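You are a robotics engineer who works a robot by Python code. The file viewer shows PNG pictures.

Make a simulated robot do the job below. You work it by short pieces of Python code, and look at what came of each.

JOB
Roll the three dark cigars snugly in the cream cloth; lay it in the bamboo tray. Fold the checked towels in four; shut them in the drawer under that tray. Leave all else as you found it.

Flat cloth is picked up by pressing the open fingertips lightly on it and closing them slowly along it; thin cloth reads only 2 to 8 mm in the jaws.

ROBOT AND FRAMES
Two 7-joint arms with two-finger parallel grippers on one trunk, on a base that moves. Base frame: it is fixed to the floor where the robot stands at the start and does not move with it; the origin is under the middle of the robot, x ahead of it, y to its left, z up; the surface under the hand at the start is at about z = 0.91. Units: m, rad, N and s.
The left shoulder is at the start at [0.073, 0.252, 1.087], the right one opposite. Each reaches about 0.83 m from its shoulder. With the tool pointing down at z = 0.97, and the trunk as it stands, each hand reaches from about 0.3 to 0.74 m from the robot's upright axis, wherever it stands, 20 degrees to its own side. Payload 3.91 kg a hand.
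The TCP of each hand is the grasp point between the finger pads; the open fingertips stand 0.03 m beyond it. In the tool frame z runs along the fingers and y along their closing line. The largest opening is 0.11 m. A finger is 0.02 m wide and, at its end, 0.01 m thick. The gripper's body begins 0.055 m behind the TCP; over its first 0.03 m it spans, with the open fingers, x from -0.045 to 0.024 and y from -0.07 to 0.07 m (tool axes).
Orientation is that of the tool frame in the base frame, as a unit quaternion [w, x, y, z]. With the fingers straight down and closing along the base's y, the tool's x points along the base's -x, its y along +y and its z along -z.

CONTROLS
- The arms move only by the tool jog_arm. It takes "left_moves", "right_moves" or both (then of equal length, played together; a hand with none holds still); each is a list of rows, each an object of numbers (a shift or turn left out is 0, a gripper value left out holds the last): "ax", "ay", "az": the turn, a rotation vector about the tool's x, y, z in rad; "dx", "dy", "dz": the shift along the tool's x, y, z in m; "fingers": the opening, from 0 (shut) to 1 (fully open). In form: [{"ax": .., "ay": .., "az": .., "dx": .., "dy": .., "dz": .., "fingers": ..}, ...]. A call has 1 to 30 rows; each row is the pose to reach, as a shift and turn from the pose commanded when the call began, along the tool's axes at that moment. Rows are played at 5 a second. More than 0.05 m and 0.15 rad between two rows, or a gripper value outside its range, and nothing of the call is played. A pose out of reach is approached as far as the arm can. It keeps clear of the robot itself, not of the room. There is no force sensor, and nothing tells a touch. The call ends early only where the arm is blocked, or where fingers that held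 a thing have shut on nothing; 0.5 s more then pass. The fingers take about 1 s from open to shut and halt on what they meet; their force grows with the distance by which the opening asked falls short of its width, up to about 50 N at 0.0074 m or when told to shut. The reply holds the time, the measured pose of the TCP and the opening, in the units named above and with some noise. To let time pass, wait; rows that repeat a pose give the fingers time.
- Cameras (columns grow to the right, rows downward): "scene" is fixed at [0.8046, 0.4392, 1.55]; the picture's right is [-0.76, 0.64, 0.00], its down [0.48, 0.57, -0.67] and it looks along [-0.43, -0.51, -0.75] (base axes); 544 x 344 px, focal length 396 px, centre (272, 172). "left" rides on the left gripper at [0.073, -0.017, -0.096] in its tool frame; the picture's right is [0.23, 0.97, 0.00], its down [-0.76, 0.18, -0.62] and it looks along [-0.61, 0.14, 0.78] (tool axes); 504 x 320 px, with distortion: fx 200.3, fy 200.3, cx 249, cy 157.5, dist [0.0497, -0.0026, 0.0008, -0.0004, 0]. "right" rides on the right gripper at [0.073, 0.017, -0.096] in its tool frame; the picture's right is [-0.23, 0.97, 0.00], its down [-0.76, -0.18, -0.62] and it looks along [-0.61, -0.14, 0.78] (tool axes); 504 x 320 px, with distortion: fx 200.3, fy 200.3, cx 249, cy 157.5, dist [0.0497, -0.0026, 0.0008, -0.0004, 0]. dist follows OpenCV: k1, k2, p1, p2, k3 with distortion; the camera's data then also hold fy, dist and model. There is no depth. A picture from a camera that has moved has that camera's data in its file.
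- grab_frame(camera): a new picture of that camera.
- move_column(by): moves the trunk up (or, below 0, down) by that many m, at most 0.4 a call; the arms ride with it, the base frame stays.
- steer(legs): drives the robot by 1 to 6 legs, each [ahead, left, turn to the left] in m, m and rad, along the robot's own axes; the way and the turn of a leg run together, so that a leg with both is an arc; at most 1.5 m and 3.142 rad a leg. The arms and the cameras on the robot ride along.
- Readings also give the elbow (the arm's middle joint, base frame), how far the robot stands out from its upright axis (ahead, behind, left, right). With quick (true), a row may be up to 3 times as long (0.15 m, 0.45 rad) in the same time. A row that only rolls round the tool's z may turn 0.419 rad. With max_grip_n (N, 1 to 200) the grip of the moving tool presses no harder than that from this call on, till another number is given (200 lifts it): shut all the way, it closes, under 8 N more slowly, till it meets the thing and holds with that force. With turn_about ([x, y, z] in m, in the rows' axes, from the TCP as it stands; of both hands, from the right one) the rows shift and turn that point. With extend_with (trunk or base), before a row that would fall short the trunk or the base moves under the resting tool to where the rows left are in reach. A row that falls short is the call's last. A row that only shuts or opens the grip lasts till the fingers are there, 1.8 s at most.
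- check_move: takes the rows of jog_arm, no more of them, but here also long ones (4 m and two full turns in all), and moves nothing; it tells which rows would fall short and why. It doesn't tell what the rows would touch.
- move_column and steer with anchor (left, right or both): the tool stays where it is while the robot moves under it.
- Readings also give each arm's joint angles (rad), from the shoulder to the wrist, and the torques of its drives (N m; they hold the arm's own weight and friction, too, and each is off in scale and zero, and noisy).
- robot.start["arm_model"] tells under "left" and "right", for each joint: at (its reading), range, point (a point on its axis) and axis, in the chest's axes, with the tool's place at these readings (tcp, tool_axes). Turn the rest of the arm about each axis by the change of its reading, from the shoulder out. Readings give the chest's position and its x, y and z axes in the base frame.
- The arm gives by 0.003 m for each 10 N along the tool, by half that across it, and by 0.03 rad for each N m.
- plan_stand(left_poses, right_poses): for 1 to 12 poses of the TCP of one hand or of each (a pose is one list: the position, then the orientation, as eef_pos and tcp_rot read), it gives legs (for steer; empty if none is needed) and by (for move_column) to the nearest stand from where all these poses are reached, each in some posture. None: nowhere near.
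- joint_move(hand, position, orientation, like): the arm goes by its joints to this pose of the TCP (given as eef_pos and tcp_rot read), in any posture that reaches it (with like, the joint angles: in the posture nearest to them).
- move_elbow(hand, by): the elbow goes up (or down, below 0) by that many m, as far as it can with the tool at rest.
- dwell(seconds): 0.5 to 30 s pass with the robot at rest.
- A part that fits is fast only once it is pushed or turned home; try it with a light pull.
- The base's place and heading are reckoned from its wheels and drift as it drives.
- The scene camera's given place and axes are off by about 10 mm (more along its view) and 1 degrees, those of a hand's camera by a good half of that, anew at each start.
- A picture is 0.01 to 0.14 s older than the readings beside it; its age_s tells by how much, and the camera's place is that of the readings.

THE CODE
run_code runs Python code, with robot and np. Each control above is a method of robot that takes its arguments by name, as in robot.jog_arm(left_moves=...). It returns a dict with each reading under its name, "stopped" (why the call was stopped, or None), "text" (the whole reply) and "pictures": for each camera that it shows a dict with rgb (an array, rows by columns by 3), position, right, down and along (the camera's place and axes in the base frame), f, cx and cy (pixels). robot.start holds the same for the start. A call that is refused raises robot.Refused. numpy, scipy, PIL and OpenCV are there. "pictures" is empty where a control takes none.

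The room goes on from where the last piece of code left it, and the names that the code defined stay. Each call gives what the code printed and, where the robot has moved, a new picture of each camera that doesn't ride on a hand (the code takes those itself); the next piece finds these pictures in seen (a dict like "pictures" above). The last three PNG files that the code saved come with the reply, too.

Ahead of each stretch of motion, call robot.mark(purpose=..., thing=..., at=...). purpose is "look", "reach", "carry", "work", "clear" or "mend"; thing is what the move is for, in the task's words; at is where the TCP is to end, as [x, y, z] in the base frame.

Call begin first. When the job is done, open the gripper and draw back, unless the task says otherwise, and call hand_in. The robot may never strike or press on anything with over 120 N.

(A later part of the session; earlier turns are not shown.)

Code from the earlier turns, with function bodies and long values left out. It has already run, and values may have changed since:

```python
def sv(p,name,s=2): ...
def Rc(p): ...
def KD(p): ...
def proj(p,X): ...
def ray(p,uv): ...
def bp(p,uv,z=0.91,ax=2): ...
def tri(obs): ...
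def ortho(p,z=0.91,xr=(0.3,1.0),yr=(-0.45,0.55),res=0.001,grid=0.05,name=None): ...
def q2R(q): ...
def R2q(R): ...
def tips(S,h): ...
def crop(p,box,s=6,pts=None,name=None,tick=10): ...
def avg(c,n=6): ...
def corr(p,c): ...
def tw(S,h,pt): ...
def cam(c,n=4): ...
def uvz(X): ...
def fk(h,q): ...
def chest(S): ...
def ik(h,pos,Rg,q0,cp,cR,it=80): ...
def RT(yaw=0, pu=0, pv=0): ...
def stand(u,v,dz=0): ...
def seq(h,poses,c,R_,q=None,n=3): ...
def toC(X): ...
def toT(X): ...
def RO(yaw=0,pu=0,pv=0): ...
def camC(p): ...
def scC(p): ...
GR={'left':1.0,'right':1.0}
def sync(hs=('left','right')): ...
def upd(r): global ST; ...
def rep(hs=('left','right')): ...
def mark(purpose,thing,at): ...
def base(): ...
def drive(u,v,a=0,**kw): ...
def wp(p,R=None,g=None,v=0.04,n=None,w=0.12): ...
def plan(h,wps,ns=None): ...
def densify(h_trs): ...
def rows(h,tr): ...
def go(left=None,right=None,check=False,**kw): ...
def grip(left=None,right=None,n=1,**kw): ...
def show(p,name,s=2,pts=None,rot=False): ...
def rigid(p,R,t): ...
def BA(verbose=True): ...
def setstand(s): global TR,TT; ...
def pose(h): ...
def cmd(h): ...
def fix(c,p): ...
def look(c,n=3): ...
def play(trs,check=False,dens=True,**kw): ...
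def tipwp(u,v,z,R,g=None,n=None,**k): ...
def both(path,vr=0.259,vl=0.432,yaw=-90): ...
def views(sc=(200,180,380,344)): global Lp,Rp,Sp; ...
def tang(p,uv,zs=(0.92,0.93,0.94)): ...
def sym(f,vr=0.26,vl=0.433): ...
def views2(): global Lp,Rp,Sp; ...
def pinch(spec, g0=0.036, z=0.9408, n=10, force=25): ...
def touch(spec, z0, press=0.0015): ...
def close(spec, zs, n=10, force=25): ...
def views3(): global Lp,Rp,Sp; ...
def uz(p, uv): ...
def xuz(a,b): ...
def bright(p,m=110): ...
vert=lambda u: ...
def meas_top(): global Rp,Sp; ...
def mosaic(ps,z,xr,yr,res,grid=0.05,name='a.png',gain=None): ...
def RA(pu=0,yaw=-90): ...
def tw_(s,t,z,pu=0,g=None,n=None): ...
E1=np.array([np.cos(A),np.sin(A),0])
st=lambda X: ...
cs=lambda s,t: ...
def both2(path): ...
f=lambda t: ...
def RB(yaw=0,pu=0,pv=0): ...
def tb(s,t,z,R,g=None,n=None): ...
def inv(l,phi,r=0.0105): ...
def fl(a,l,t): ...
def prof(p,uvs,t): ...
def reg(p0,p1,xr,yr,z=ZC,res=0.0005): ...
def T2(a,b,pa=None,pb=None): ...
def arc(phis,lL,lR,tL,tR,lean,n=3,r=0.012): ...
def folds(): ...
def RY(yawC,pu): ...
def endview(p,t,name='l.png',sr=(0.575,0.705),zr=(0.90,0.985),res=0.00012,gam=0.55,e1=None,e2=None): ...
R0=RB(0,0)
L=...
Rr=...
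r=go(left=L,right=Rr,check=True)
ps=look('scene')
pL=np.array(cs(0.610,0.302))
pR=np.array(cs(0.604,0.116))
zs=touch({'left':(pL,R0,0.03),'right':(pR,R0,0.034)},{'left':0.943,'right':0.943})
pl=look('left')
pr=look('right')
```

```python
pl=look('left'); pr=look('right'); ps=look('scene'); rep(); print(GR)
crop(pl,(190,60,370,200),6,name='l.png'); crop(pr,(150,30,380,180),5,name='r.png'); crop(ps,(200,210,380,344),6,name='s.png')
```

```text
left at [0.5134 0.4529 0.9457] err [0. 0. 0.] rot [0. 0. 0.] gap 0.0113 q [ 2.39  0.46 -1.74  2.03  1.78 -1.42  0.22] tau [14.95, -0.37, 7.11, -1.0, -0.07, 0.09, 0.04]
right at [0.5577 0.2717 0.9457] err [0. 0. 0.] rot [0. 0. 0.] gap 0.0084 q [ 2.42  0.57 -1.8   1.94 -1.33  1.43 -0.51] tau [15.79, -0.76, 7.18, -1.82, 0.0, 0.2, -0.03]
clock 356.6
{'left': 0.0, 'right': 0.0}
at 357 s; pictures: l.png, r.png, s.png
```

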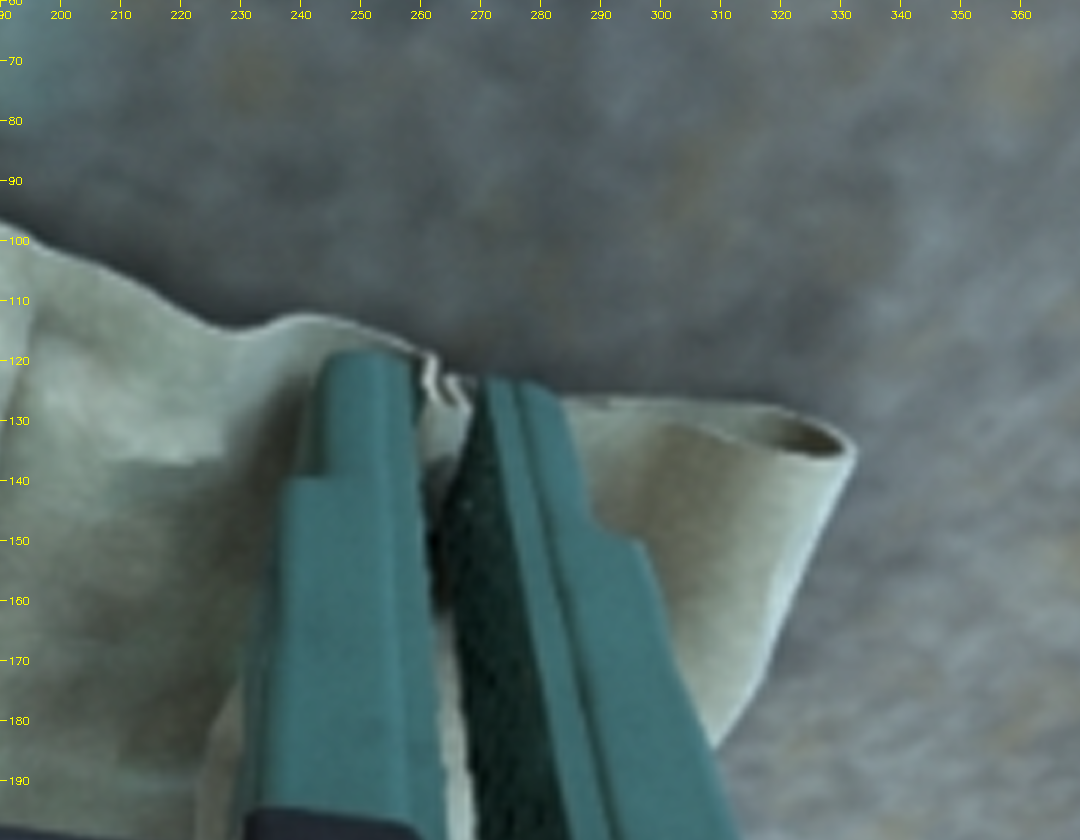

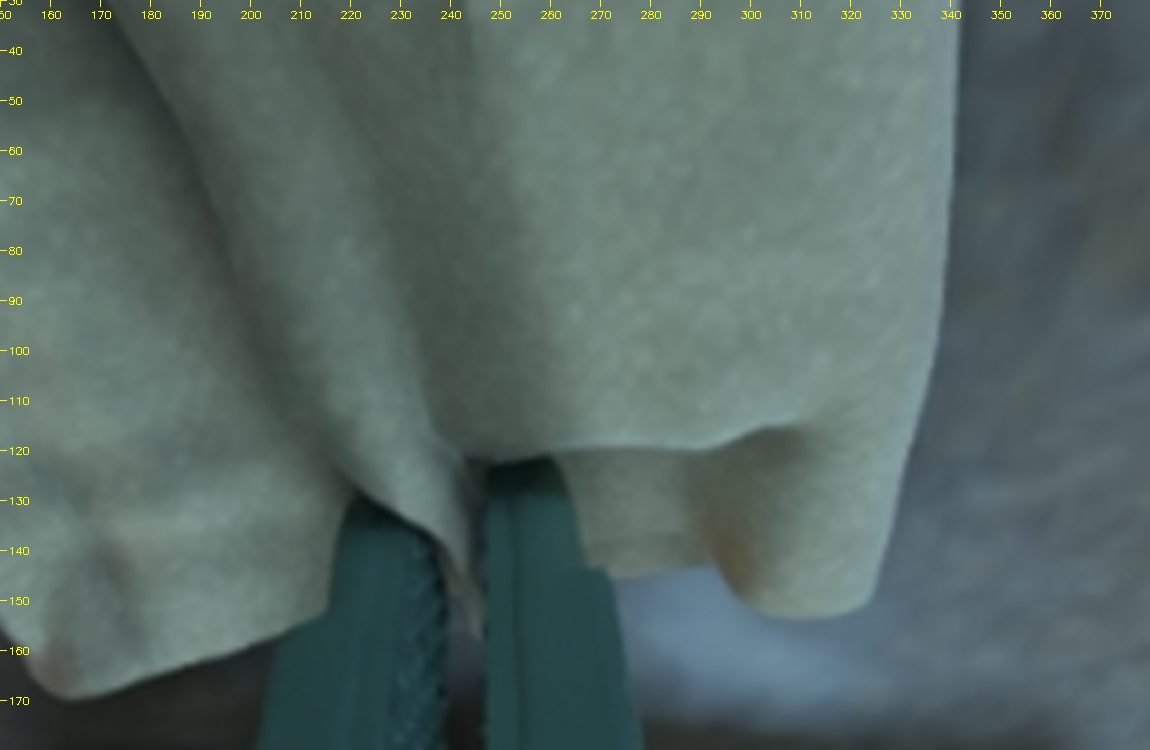

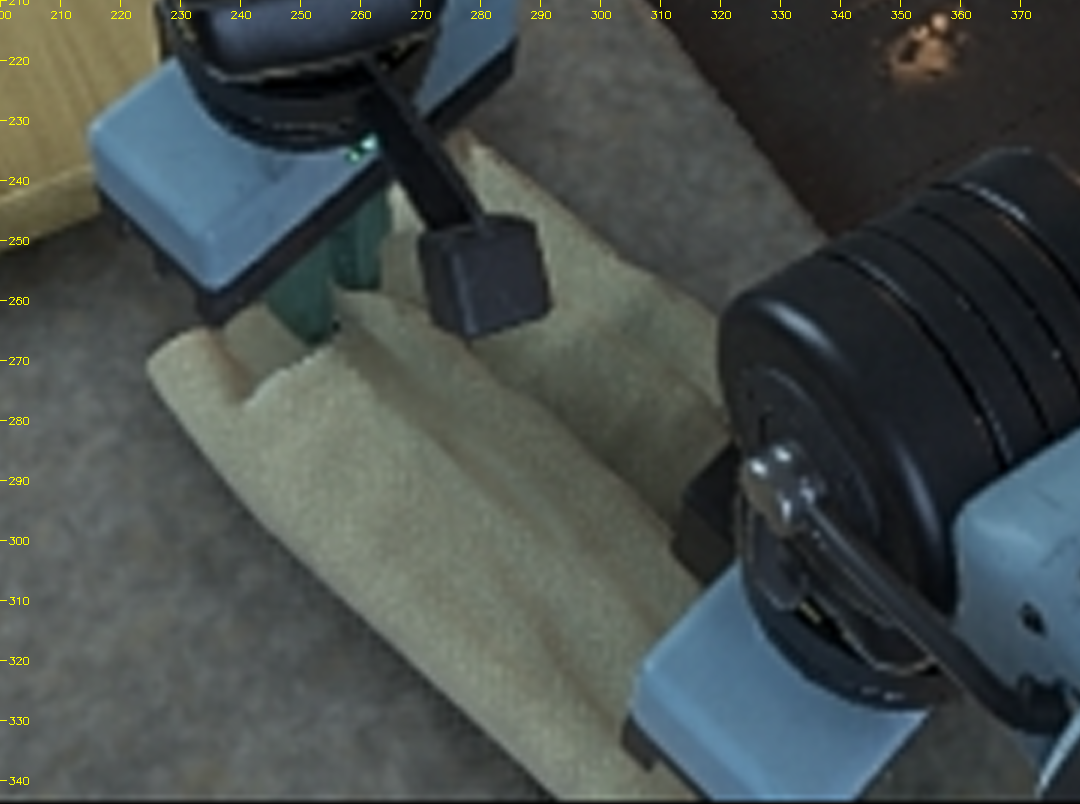

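```python
GR['left']=0.011; GR['right']=0.008
close({'left':(0,0),'right':(0,0)},{'left':0.9452,'right':0.9452},n=2)
mark('carry','cream cloth roll',[0.55,0.056,0.96])
L=[tb(0.620,0.302,0.935,R0,0,3),tb(0.635,0.302,0.958,R0,0,3)]; Rr=[tb(0.617,0.116,0.935,R0,0,3),tb(0.634,0.116,0.958,R0,0,3)]
go(left=L,right=Rr)
pl=look('left'); pr=look('right'); ps=look('scene'); rep()
crop(pl,(170,40,370,200),6,name='l.png'); show(pr,'r.png',2); crop(ps,(200,210,380,344),6,name='s.png')
```

```text
left at [0.5133 0.4527 0.9464] err [-0.2 -0.2  1.2] rot [ 0. -0. -0.] gap 0.0041 q [ 2.39  0.46 -1.74  2.03  1.78 -1.42  0.22] tau [14.5, -0.63, 6.78, -1.18, 0.0, 0.14, 0.02]
right at [0.5577 0.2716 0.9455] err [ 0.  -0.1  0.3] rot [ 0.2 -0.1 -0. ] gap 0.0038 q [ 2.42  0.57 -1.8   1.94 -1.34  1.43 -0.51] tau [15.34, 0.35, 6.6, -2.0, -0.02, 0.21, -0.01]
clock 357.9
left at [0.5339 0.4585 0.9873] err [ 0.3  0.6 -0.7] rot [-0.2  0.4 -0. ] gap 0.0038 q [ 2.44  0.46 -1.68  1.93  1.87 -1.51  0.13] tau [15.94, -0.89, 7.5, -1.71, -0.15, 0.18, 0.09]
right at [0.5813 0.278  0.9873] err [-0.1 -0.2 -0.7] rot [ 0.4  0.2 -0. ] gap 0.0038 q [ 2.46  0.54 -1.74  1.82 -1.27  1.51 -0.58] tau [17.59, -0.59, 8.2, -2.65, 0.09, 0.27, -0.08]
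clock 359.5
at 360 s; pictures: scene, l.png, r.png, s.png
```

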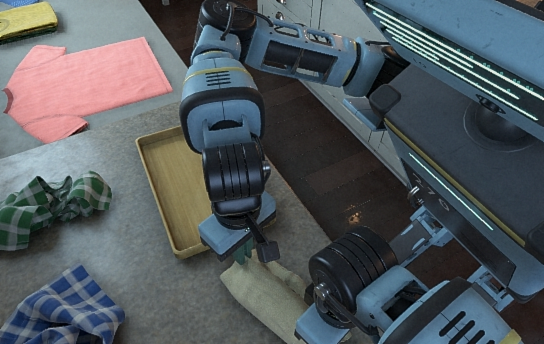

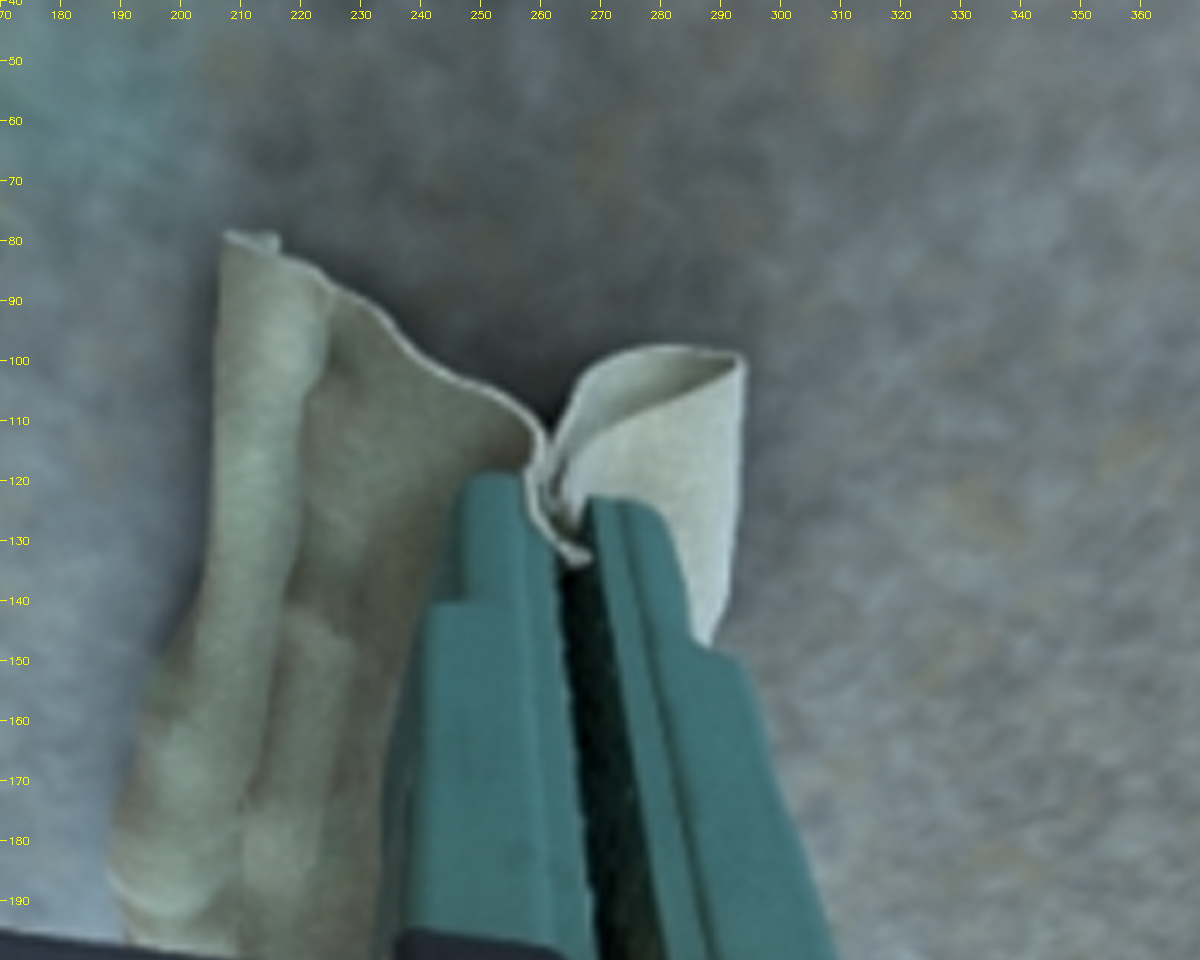

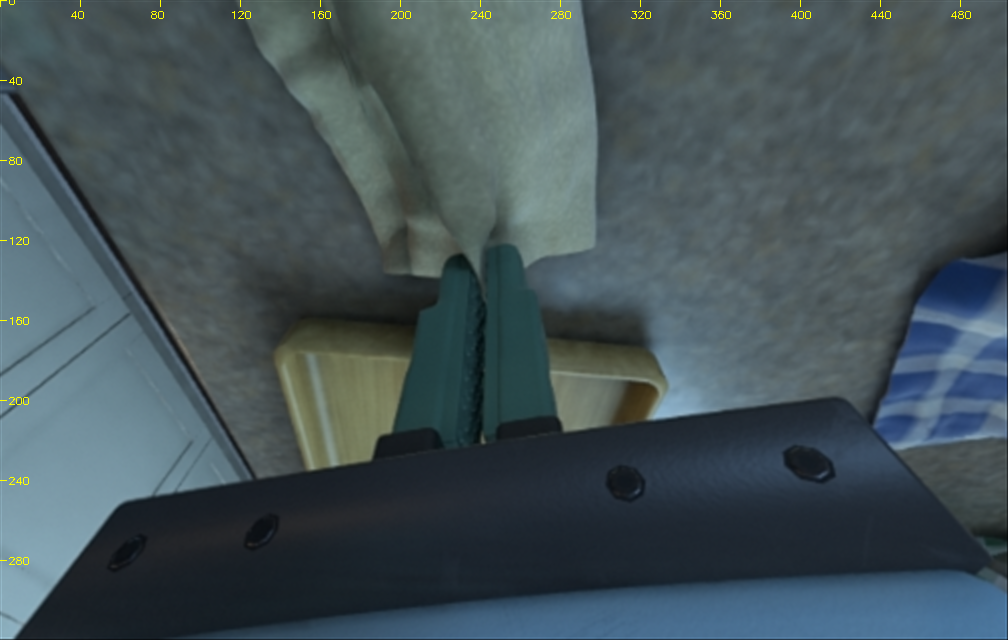

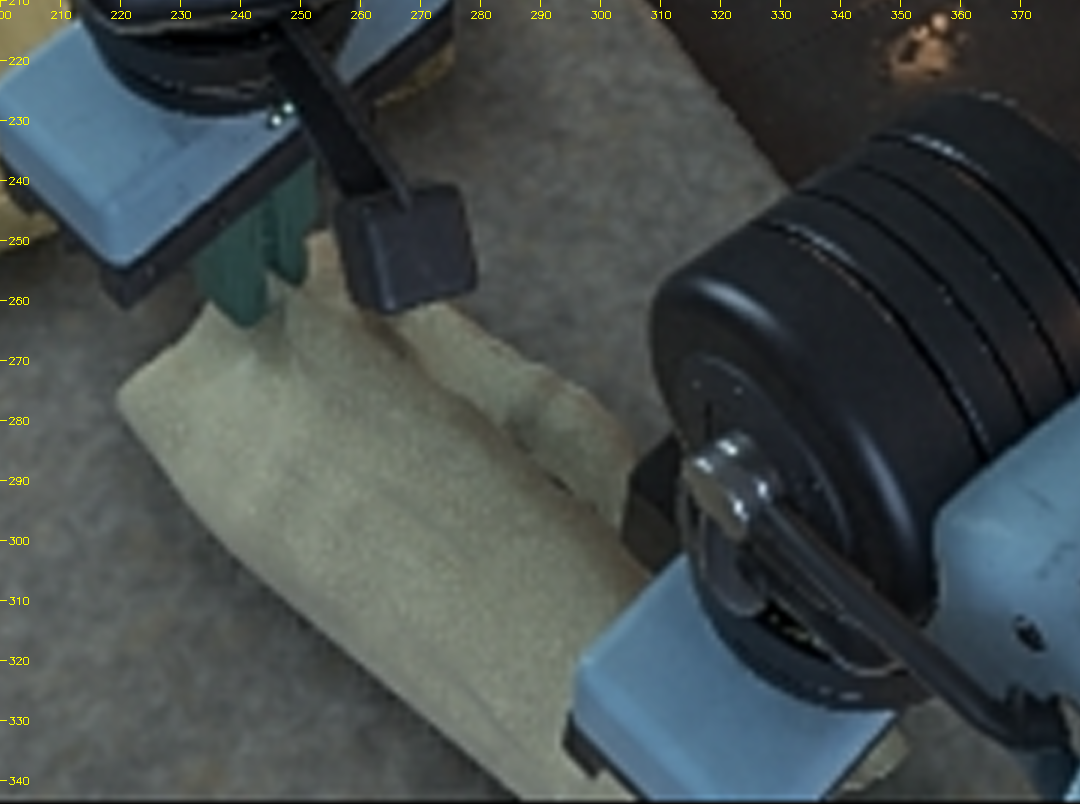

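```python
AT=np.radians(-4.6); F1=np.array([np.cos(AT),np.sin(AT),0]); F2=np.array([-np.sin(AT),np.cos(AT),0])
def pair(mid,ang,z,half=0.093,lean=0,g=0,n=3):
    a=np.radians(ang); e2=np.array([-np.sin(a),np.cos(a)]); R=RY(ang,lean); m=np.array(mid)
    return tipwp(*(m+half*e2),z,R,g,n=n),tipwp(*(m-half*e2),z,R,g,n=n)
def two(lst,**kw):
    L=[a for a,b in lst]; Rr=[b for a,b in lst]
    r=go(left=L,right=Rr,check=True)
    if 'every row' not in r['text']: print(r['text'][:500]); raise RuntimeError('check failed')
    return go(left=L,right=Rr,**kw)
m0=np.array(cs(0.645,0.209))
two([pair(m0,15.2,0.985,n=4)])
pl=look('left'); crop(pl,(170,40,370,200),6,name='s.png'); rep()
two([pair((0.585,0.365),6,1.01,n=3),pair((0.615,0.36),-4.6,1.025,n=4)])
pl=look('left'); pr=look('right'); rep()
crop(pl,(170,40,370,200),6,name='l.png'); show(pr,'r.png',2)
```

```text
4 rows: every row is in reach
left at [0.5438 0.4609 1.0142] err [ 0.6  0.4 -0.8] rot [-0.2  0.4 -0.1] gap 0.0038 q [ 2.48  0.46 -1.66  1.88  1.92 -1.55  0.08] tau [16.13, -0.31, 7.84, -1.86, -0.07, 0.03, 0.07]
right at [0.5922 0.2808 1.0141] err [ 0.1 -0.2 -0.9] rot [ 0.3  0.1 -0. ] gap 0.0038 q [ 2.49  0.51 -1.71  1.74 -1.23  1.56 -0.62] tau [17.19, 0.75, 7.82, -2.41, 0.06, 0.26, 0.0]
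clock 360.7
7 rows: every row is in reach
left at [0.6229 0.4528 1.0535] err [ 0.4  0.1 -1.5] rot [-0.   0.3  0.1] gap 0.0038 q [ 2.46  0.34 -1.61  1.49  1.91 -1.68 -0.5 ] tau [18.72, 0.17, 7.45, -1.78, -0.12, 0.15, 0.03]
right at [0.6079 0.2667 1.0533] err [ 0.4 -0.6 -1.7] rot [ 0.3 -0.1  0.2] gap 0.0038 q [ 2.58  0.51 -1.73  1.65 -1.16  1.61 -0.37] tau [17.15, -0.55, 6.99, -3.43, -0.06, 0.17, 0.07]
clock 363.5
at 365 s; pictures: scene, s.png, l.png, r.png
```

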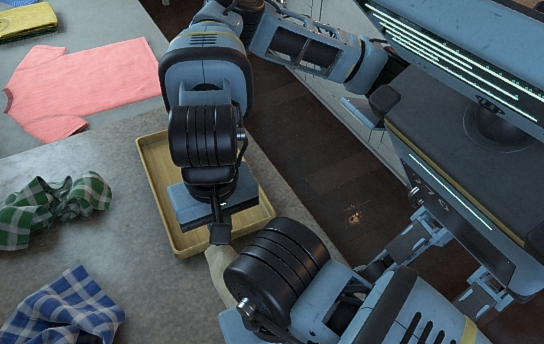

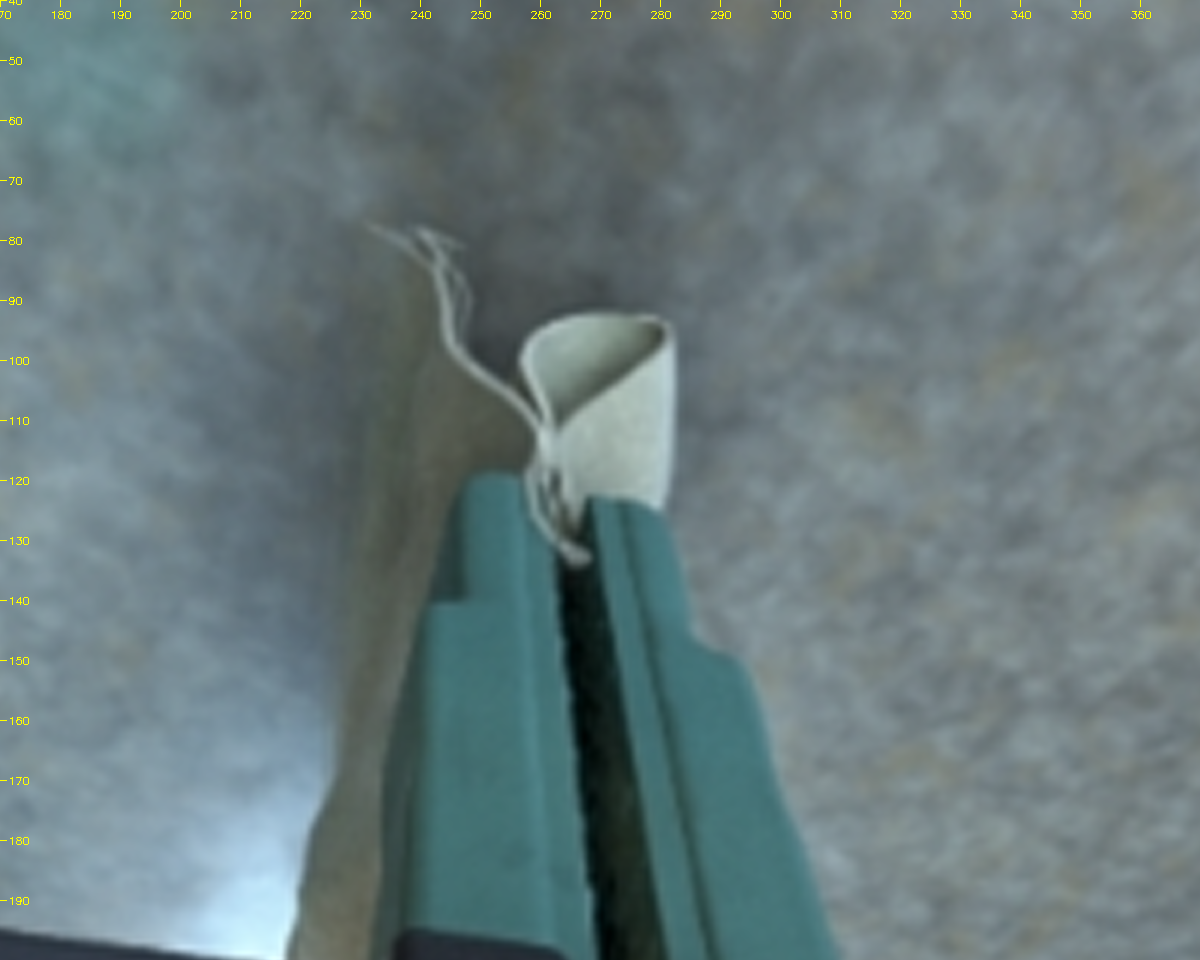

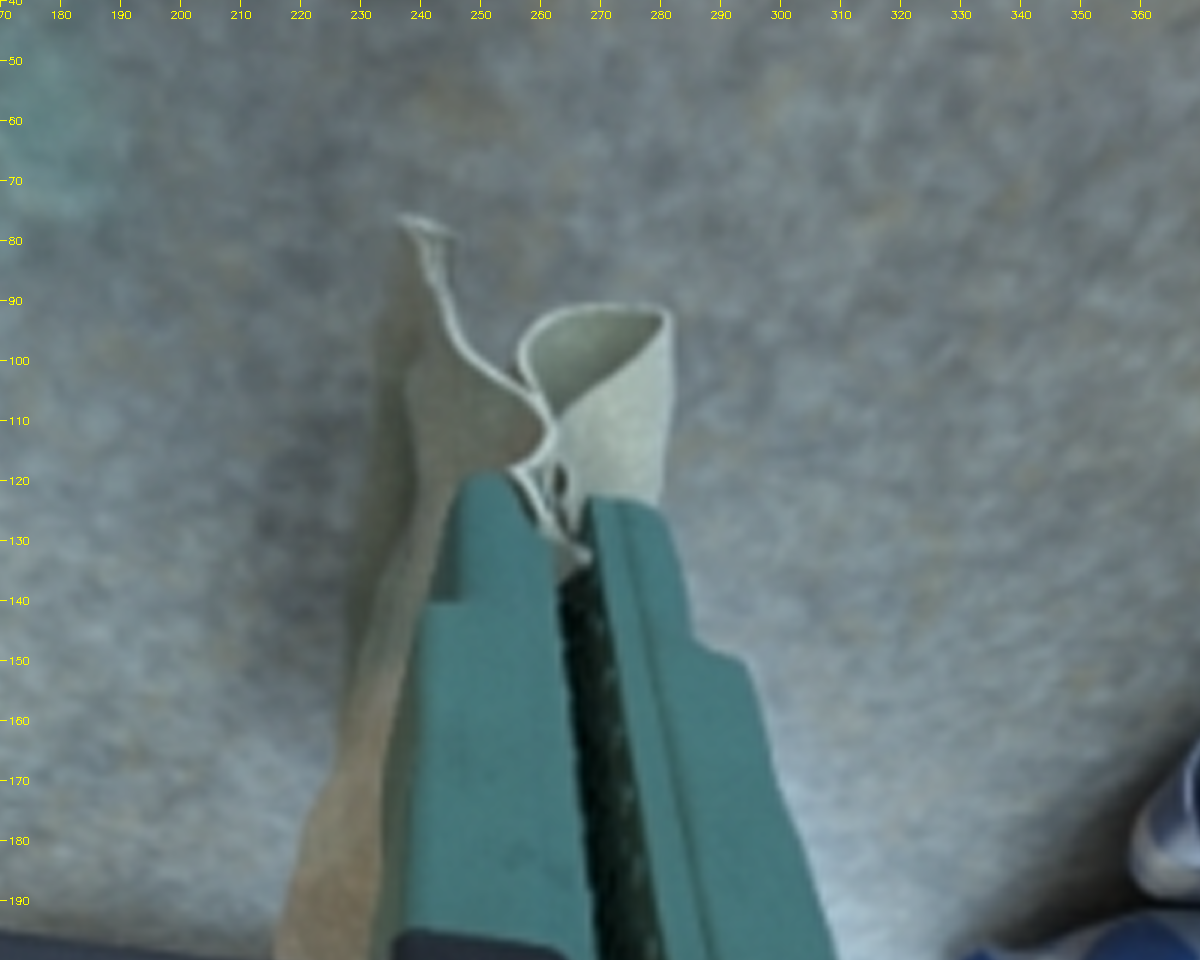

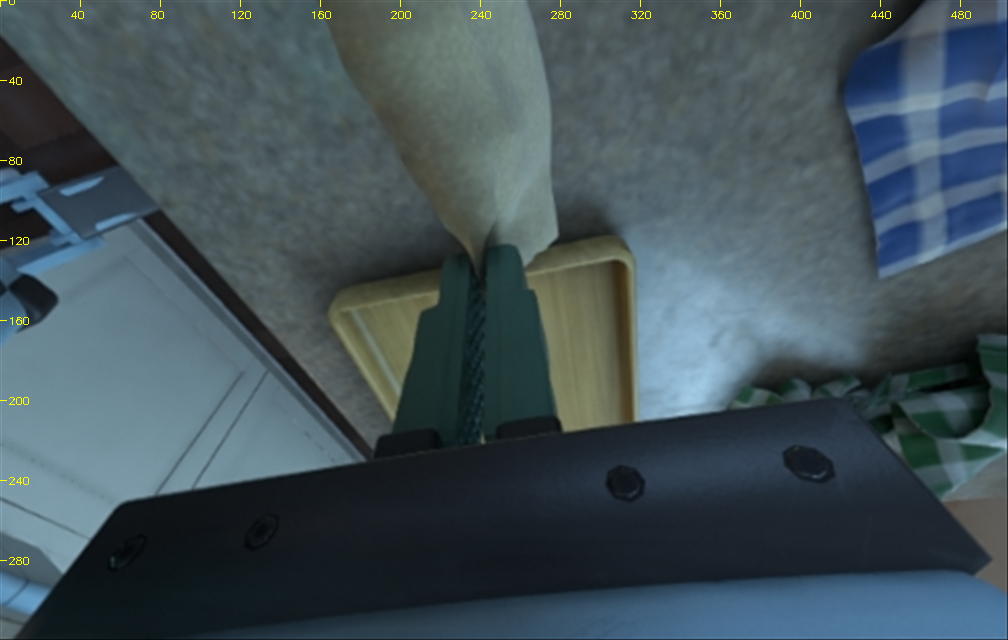

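```python
b=base(); r=drive(b[0],b[1]-0.302,0); print(r['stopped'] if r else None, base())
pl=look('left'); pr=look('right'); ps=look('scene'); rep()
show(pl,'l.png',2); show(pr,'r.png',2); crop(ps,(100,100,320,300),5,name='s.png')
```

```text
base [0.1039 0.0814 0.0073]
None (np.float64(0.10393864441259427), np.float64(0.0813765645588749), np.float64(0.007283830378571887))
left at [0.6246 0.1435 1.0536] err [0. 0. 0.] rot [0. 0. 0.] gap 0.0038 q [ 2.46  0.34 -1.61  1.49  1.91 -1.68 -0.49] tau [18.37, 0.0, 7.77, -2.37, -0.09, 0.04, -0.03]
right at [ 0.6096 -0.0426  1.0534] err [0. 0. 0.] rot [0. 0. 0.] gap 0.0038 q [ 2.58  0.51 -1.73  1.65 -1.16  1.61 -0.38] tau [17.42, 0.14, 7.52, -2.89, -0.02, 0.15, 0.07]
clock 367.7
at 368 s; pictures: scene, l.png, r.png, s.png
```

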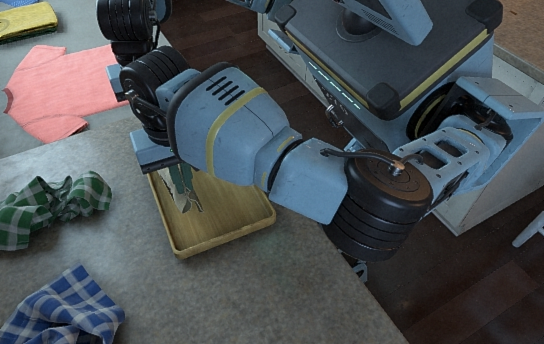

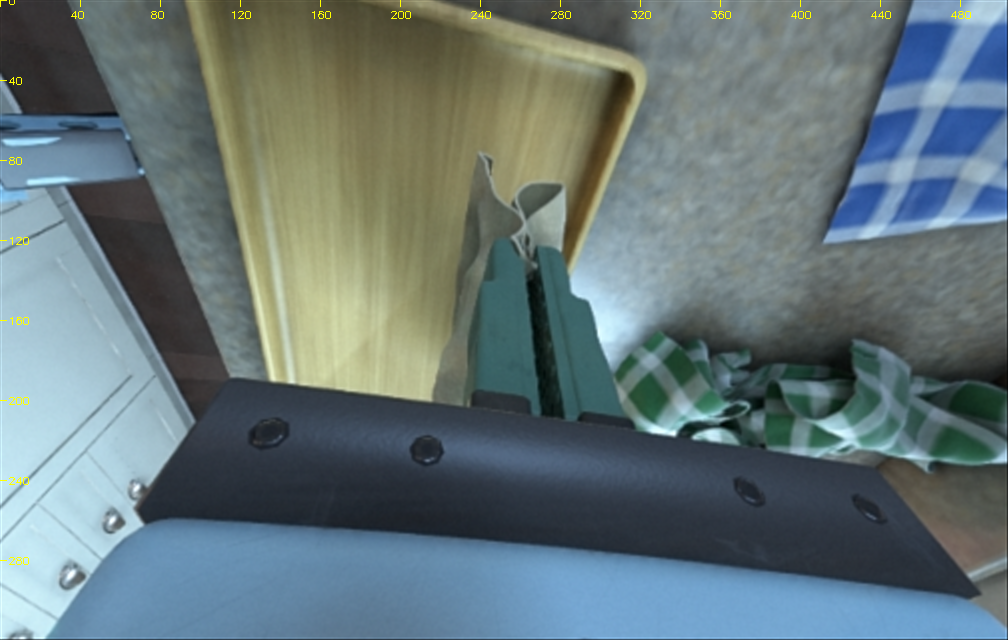

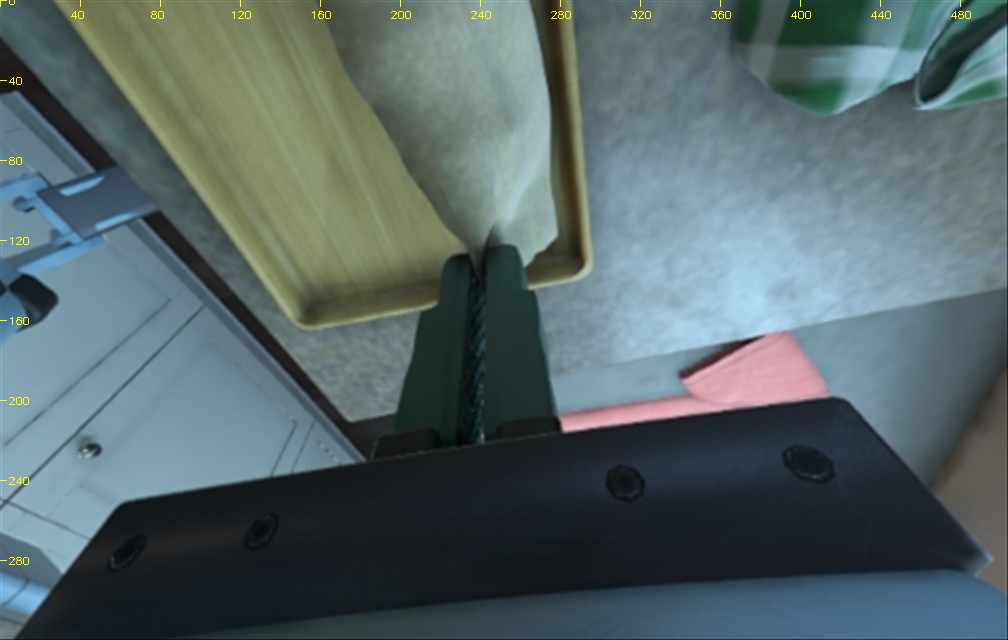

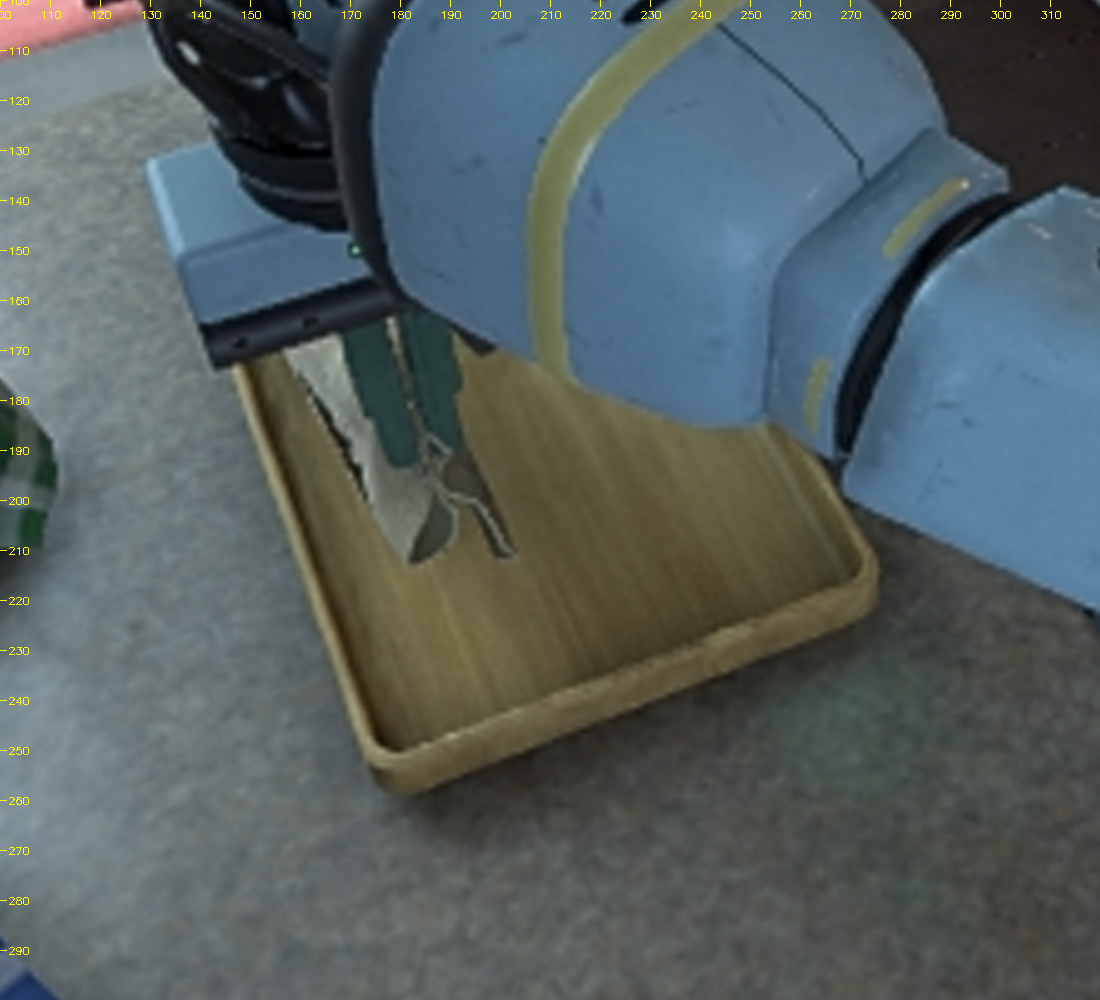

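```python
print('tray corners L',bp(pl,[[323,30]],0.935).round(3),' R',bp(pr,[[149,166],[297,138]],0.935).round(3))
for a,b in [([203,212],[240,77]),([182,212],[282,92]),([191,201],[257,98]),([187,196],[263,110])]:
    X,e=tri([(ps,a),(pl,b)]); print(X.round(4),e)
pts=np.array([[0.460,-0.091,0.935],[0.649,-0.106,0.935],[0.672,0.202,0.935],[0.485,0.217,0.935]])
print(np.round(proj(pl,pts)),np.round(proj(pr,pts)))
for h in('left','right'):
    p,R=pose(h); print(h,(p+0.03*R[:,2]).round(4))
```

```text
tray corners L [[0.674 0.205 0.935]]  R [[ 0.456 -0.099  0.935]
 [ 0.653 -0.115  0.935]]
[0.6035 0.1634 0.9603] [0.0017, 0.0017]
[0.6392 0.1651 0.9878] [0.0012, 0.0012]
[0.6188 0.1629 1.003 ] [0.0006, 0.0006]
[0.623  0.1608 1.0175] [0.0006, 0.0006]
[[139. 211.]
 [248. 224.]
 [320.  33.]
 [ 89. -35.]] [[   148.    161.]
 [   293.    133.]
 [-10000. -10000.]
 [-10000. -10000.]]
left [0.6245 0.1435 1.0236]
right [ 0.6096 -0.0425  1.0234]
at 368 s; pictures: none, as the robot has not moved
```

```python
TC=np.array([0.567,0.053])
def tr(eu,ev=0.004): return TC+eu*F1[:2]+ev*F2[:2]
two([pair(tr(0.062),-4.6,0.995,n=3),pair(tr(0.058),-4.6,0.982,n=2),pair(tr(0.035),-4.6,0.976,n=3),pair(tr(0.010),-4.6,0.973,n=3)])
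pl=look('left'); pr=look('right'); ps=look('scene'); rep()
crop(pl,(170,40,370,200),6,name='l.png'); show(pr,'r.png',2); crop(ps,(150,150,290,260),8,name='s.png')
```

```text
11 rows: every row is in reach
left at [0.5855 0.1501 1.0026] err [ 0.7  1.2 -0.4] rot [-0.1  0.2  0.1] gap 0.0038 q [ 2.41  0.42 -1.65  1.74  1.86 -1.58 -0.35] tau [17.27, -1.15, 8.08, -2.25, 0.03, 0.04, -0.09]
right at [ 0.5697 -0.0347  1.0028] err [-0.1  1.8 -0.2] rot [-0.2 -0.1 -0.2] gap 0.0038 q [ 2.53  0.55 -1.77  1.86 -1.22  1.51 -0.22] tau [16.12, -0.13, 7.42, -2.65, 0.16, 0.29, 0.0]
clock 370.8
at 371 s; pictures: scene, l.png, r.png, s.png
```

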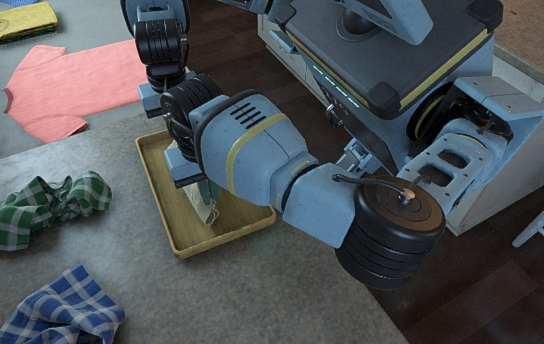

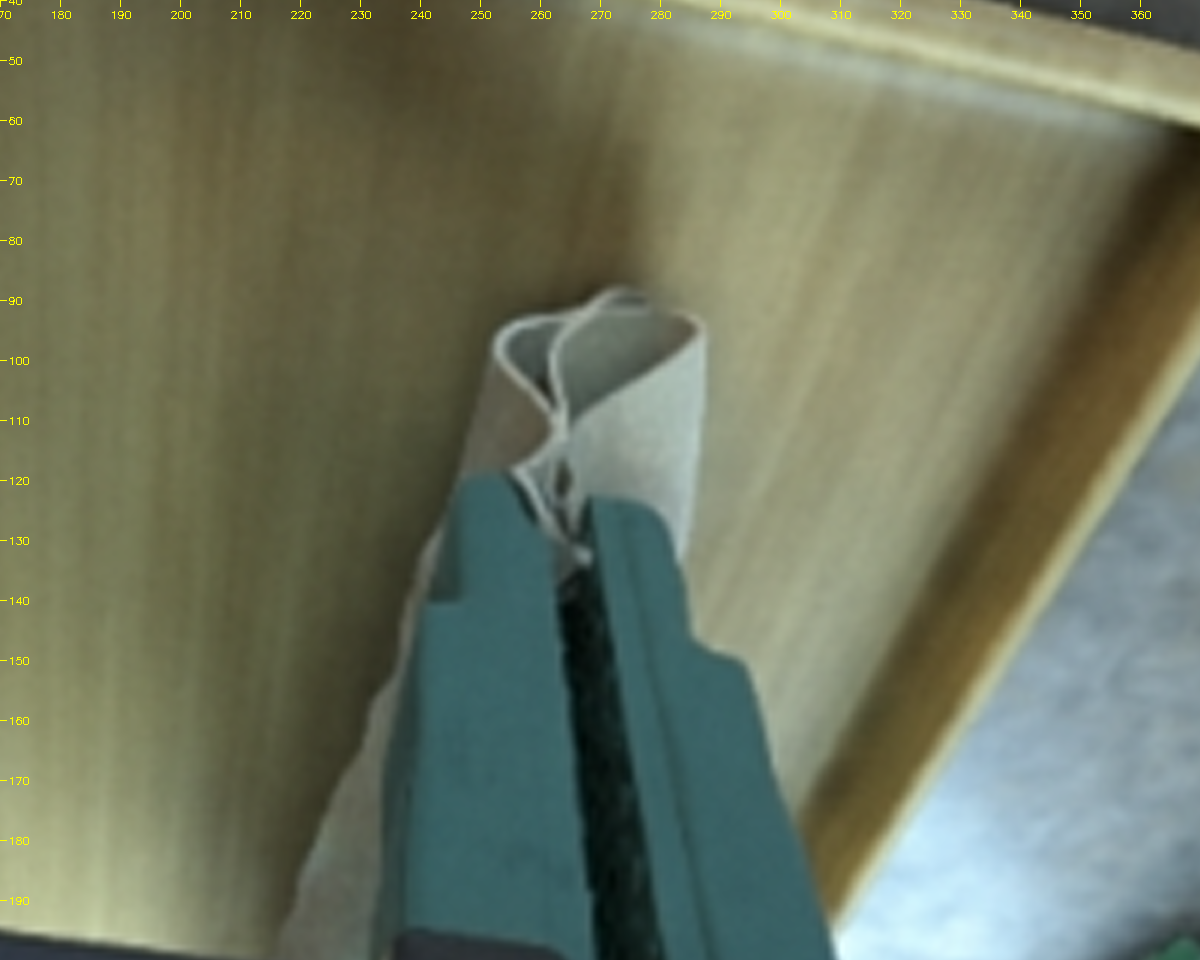

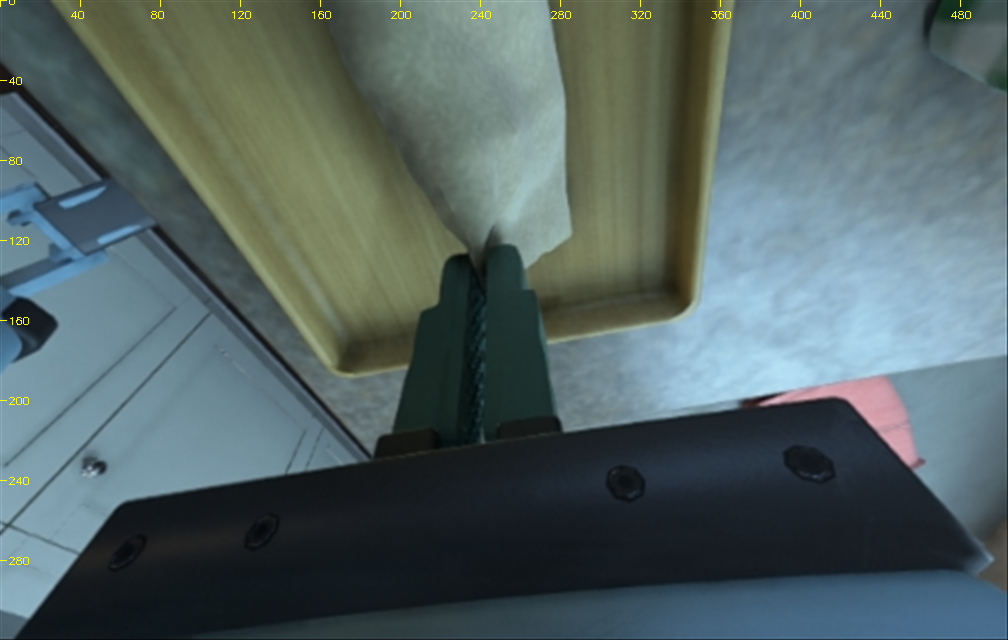

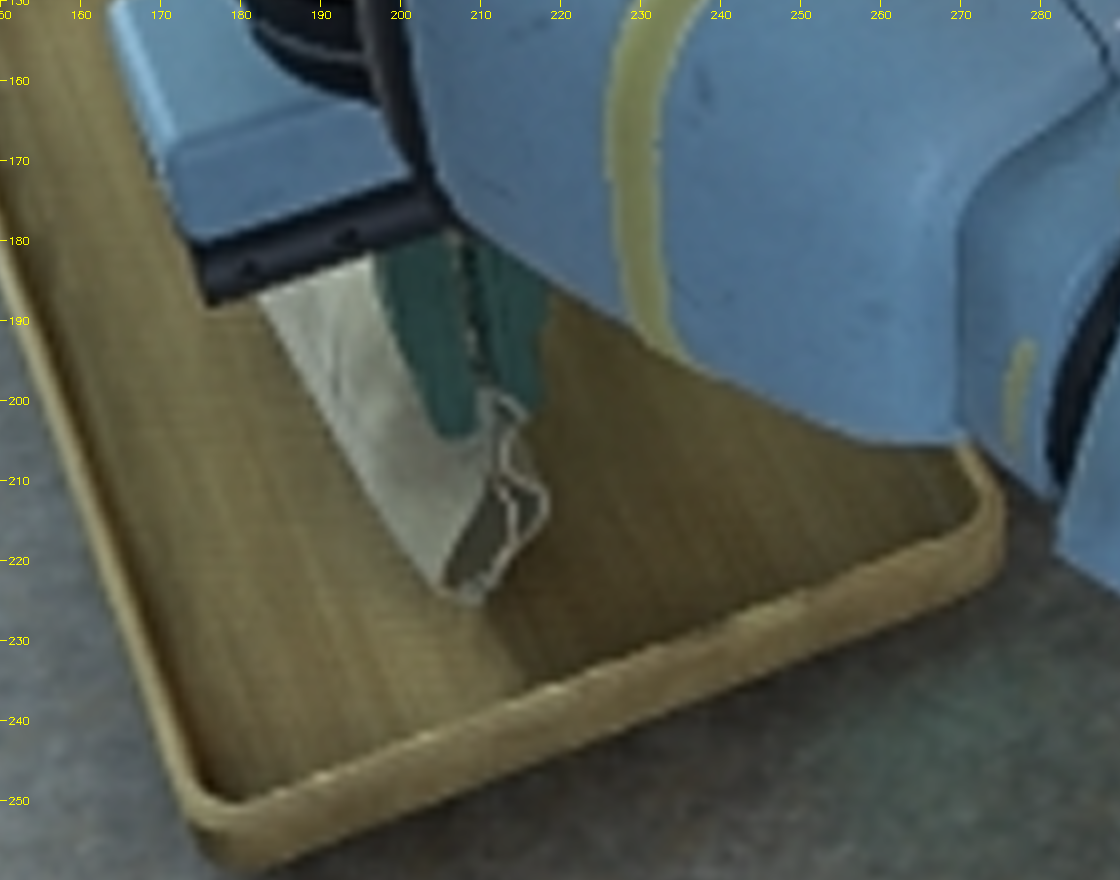

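```python
two([pair(tr(-0.004),-4.6,0.965,lean=-3,n=2),pair(tr(-0.020),-4.6,0.952,lean=-8,n=3),pair(tr(-0.031),-4.6,0.938,lean=-14,n=3),pair(tr(-0.034),-4.6,0.930,lean=-16,n=2)])
pl=look('left'); pr=look('right'); ps=look('scene'); rep()
crop(pl,(170,40,370,200),6,name='l.png'); show(pr,'r.png',2); crop(ps,(150,150,290,260),8,name='s.png')
```

```text
10 rows: every row is in reach
left at [0.5328 0.1545 0.9587] err [ 0.2  1.4 -0.2] rot [-0.2 -0.   0. ] gap 0.0038 q [ 2.42  0.51 -1.72  2.17  1.52 -1.42  0.01] tau [14.86, -1.3, 7.61, -1.86, -0.26, 0.01, -0.05]
right at [ 0.518 -0.031  0.959] err [0.3 1.3 0.2] rot [ 0.   0.1 -0. ] gap 0.0038 q [ 2.57  0.58 -1.85  2.26 -1.56  1.36  0.17] tau [14.06, -0.18, 5.85, -2.85, -0.26, 0.27, -0.02]
clock 373.3
at 375 s; pictures: scene, l.png, r.png, s.png
```

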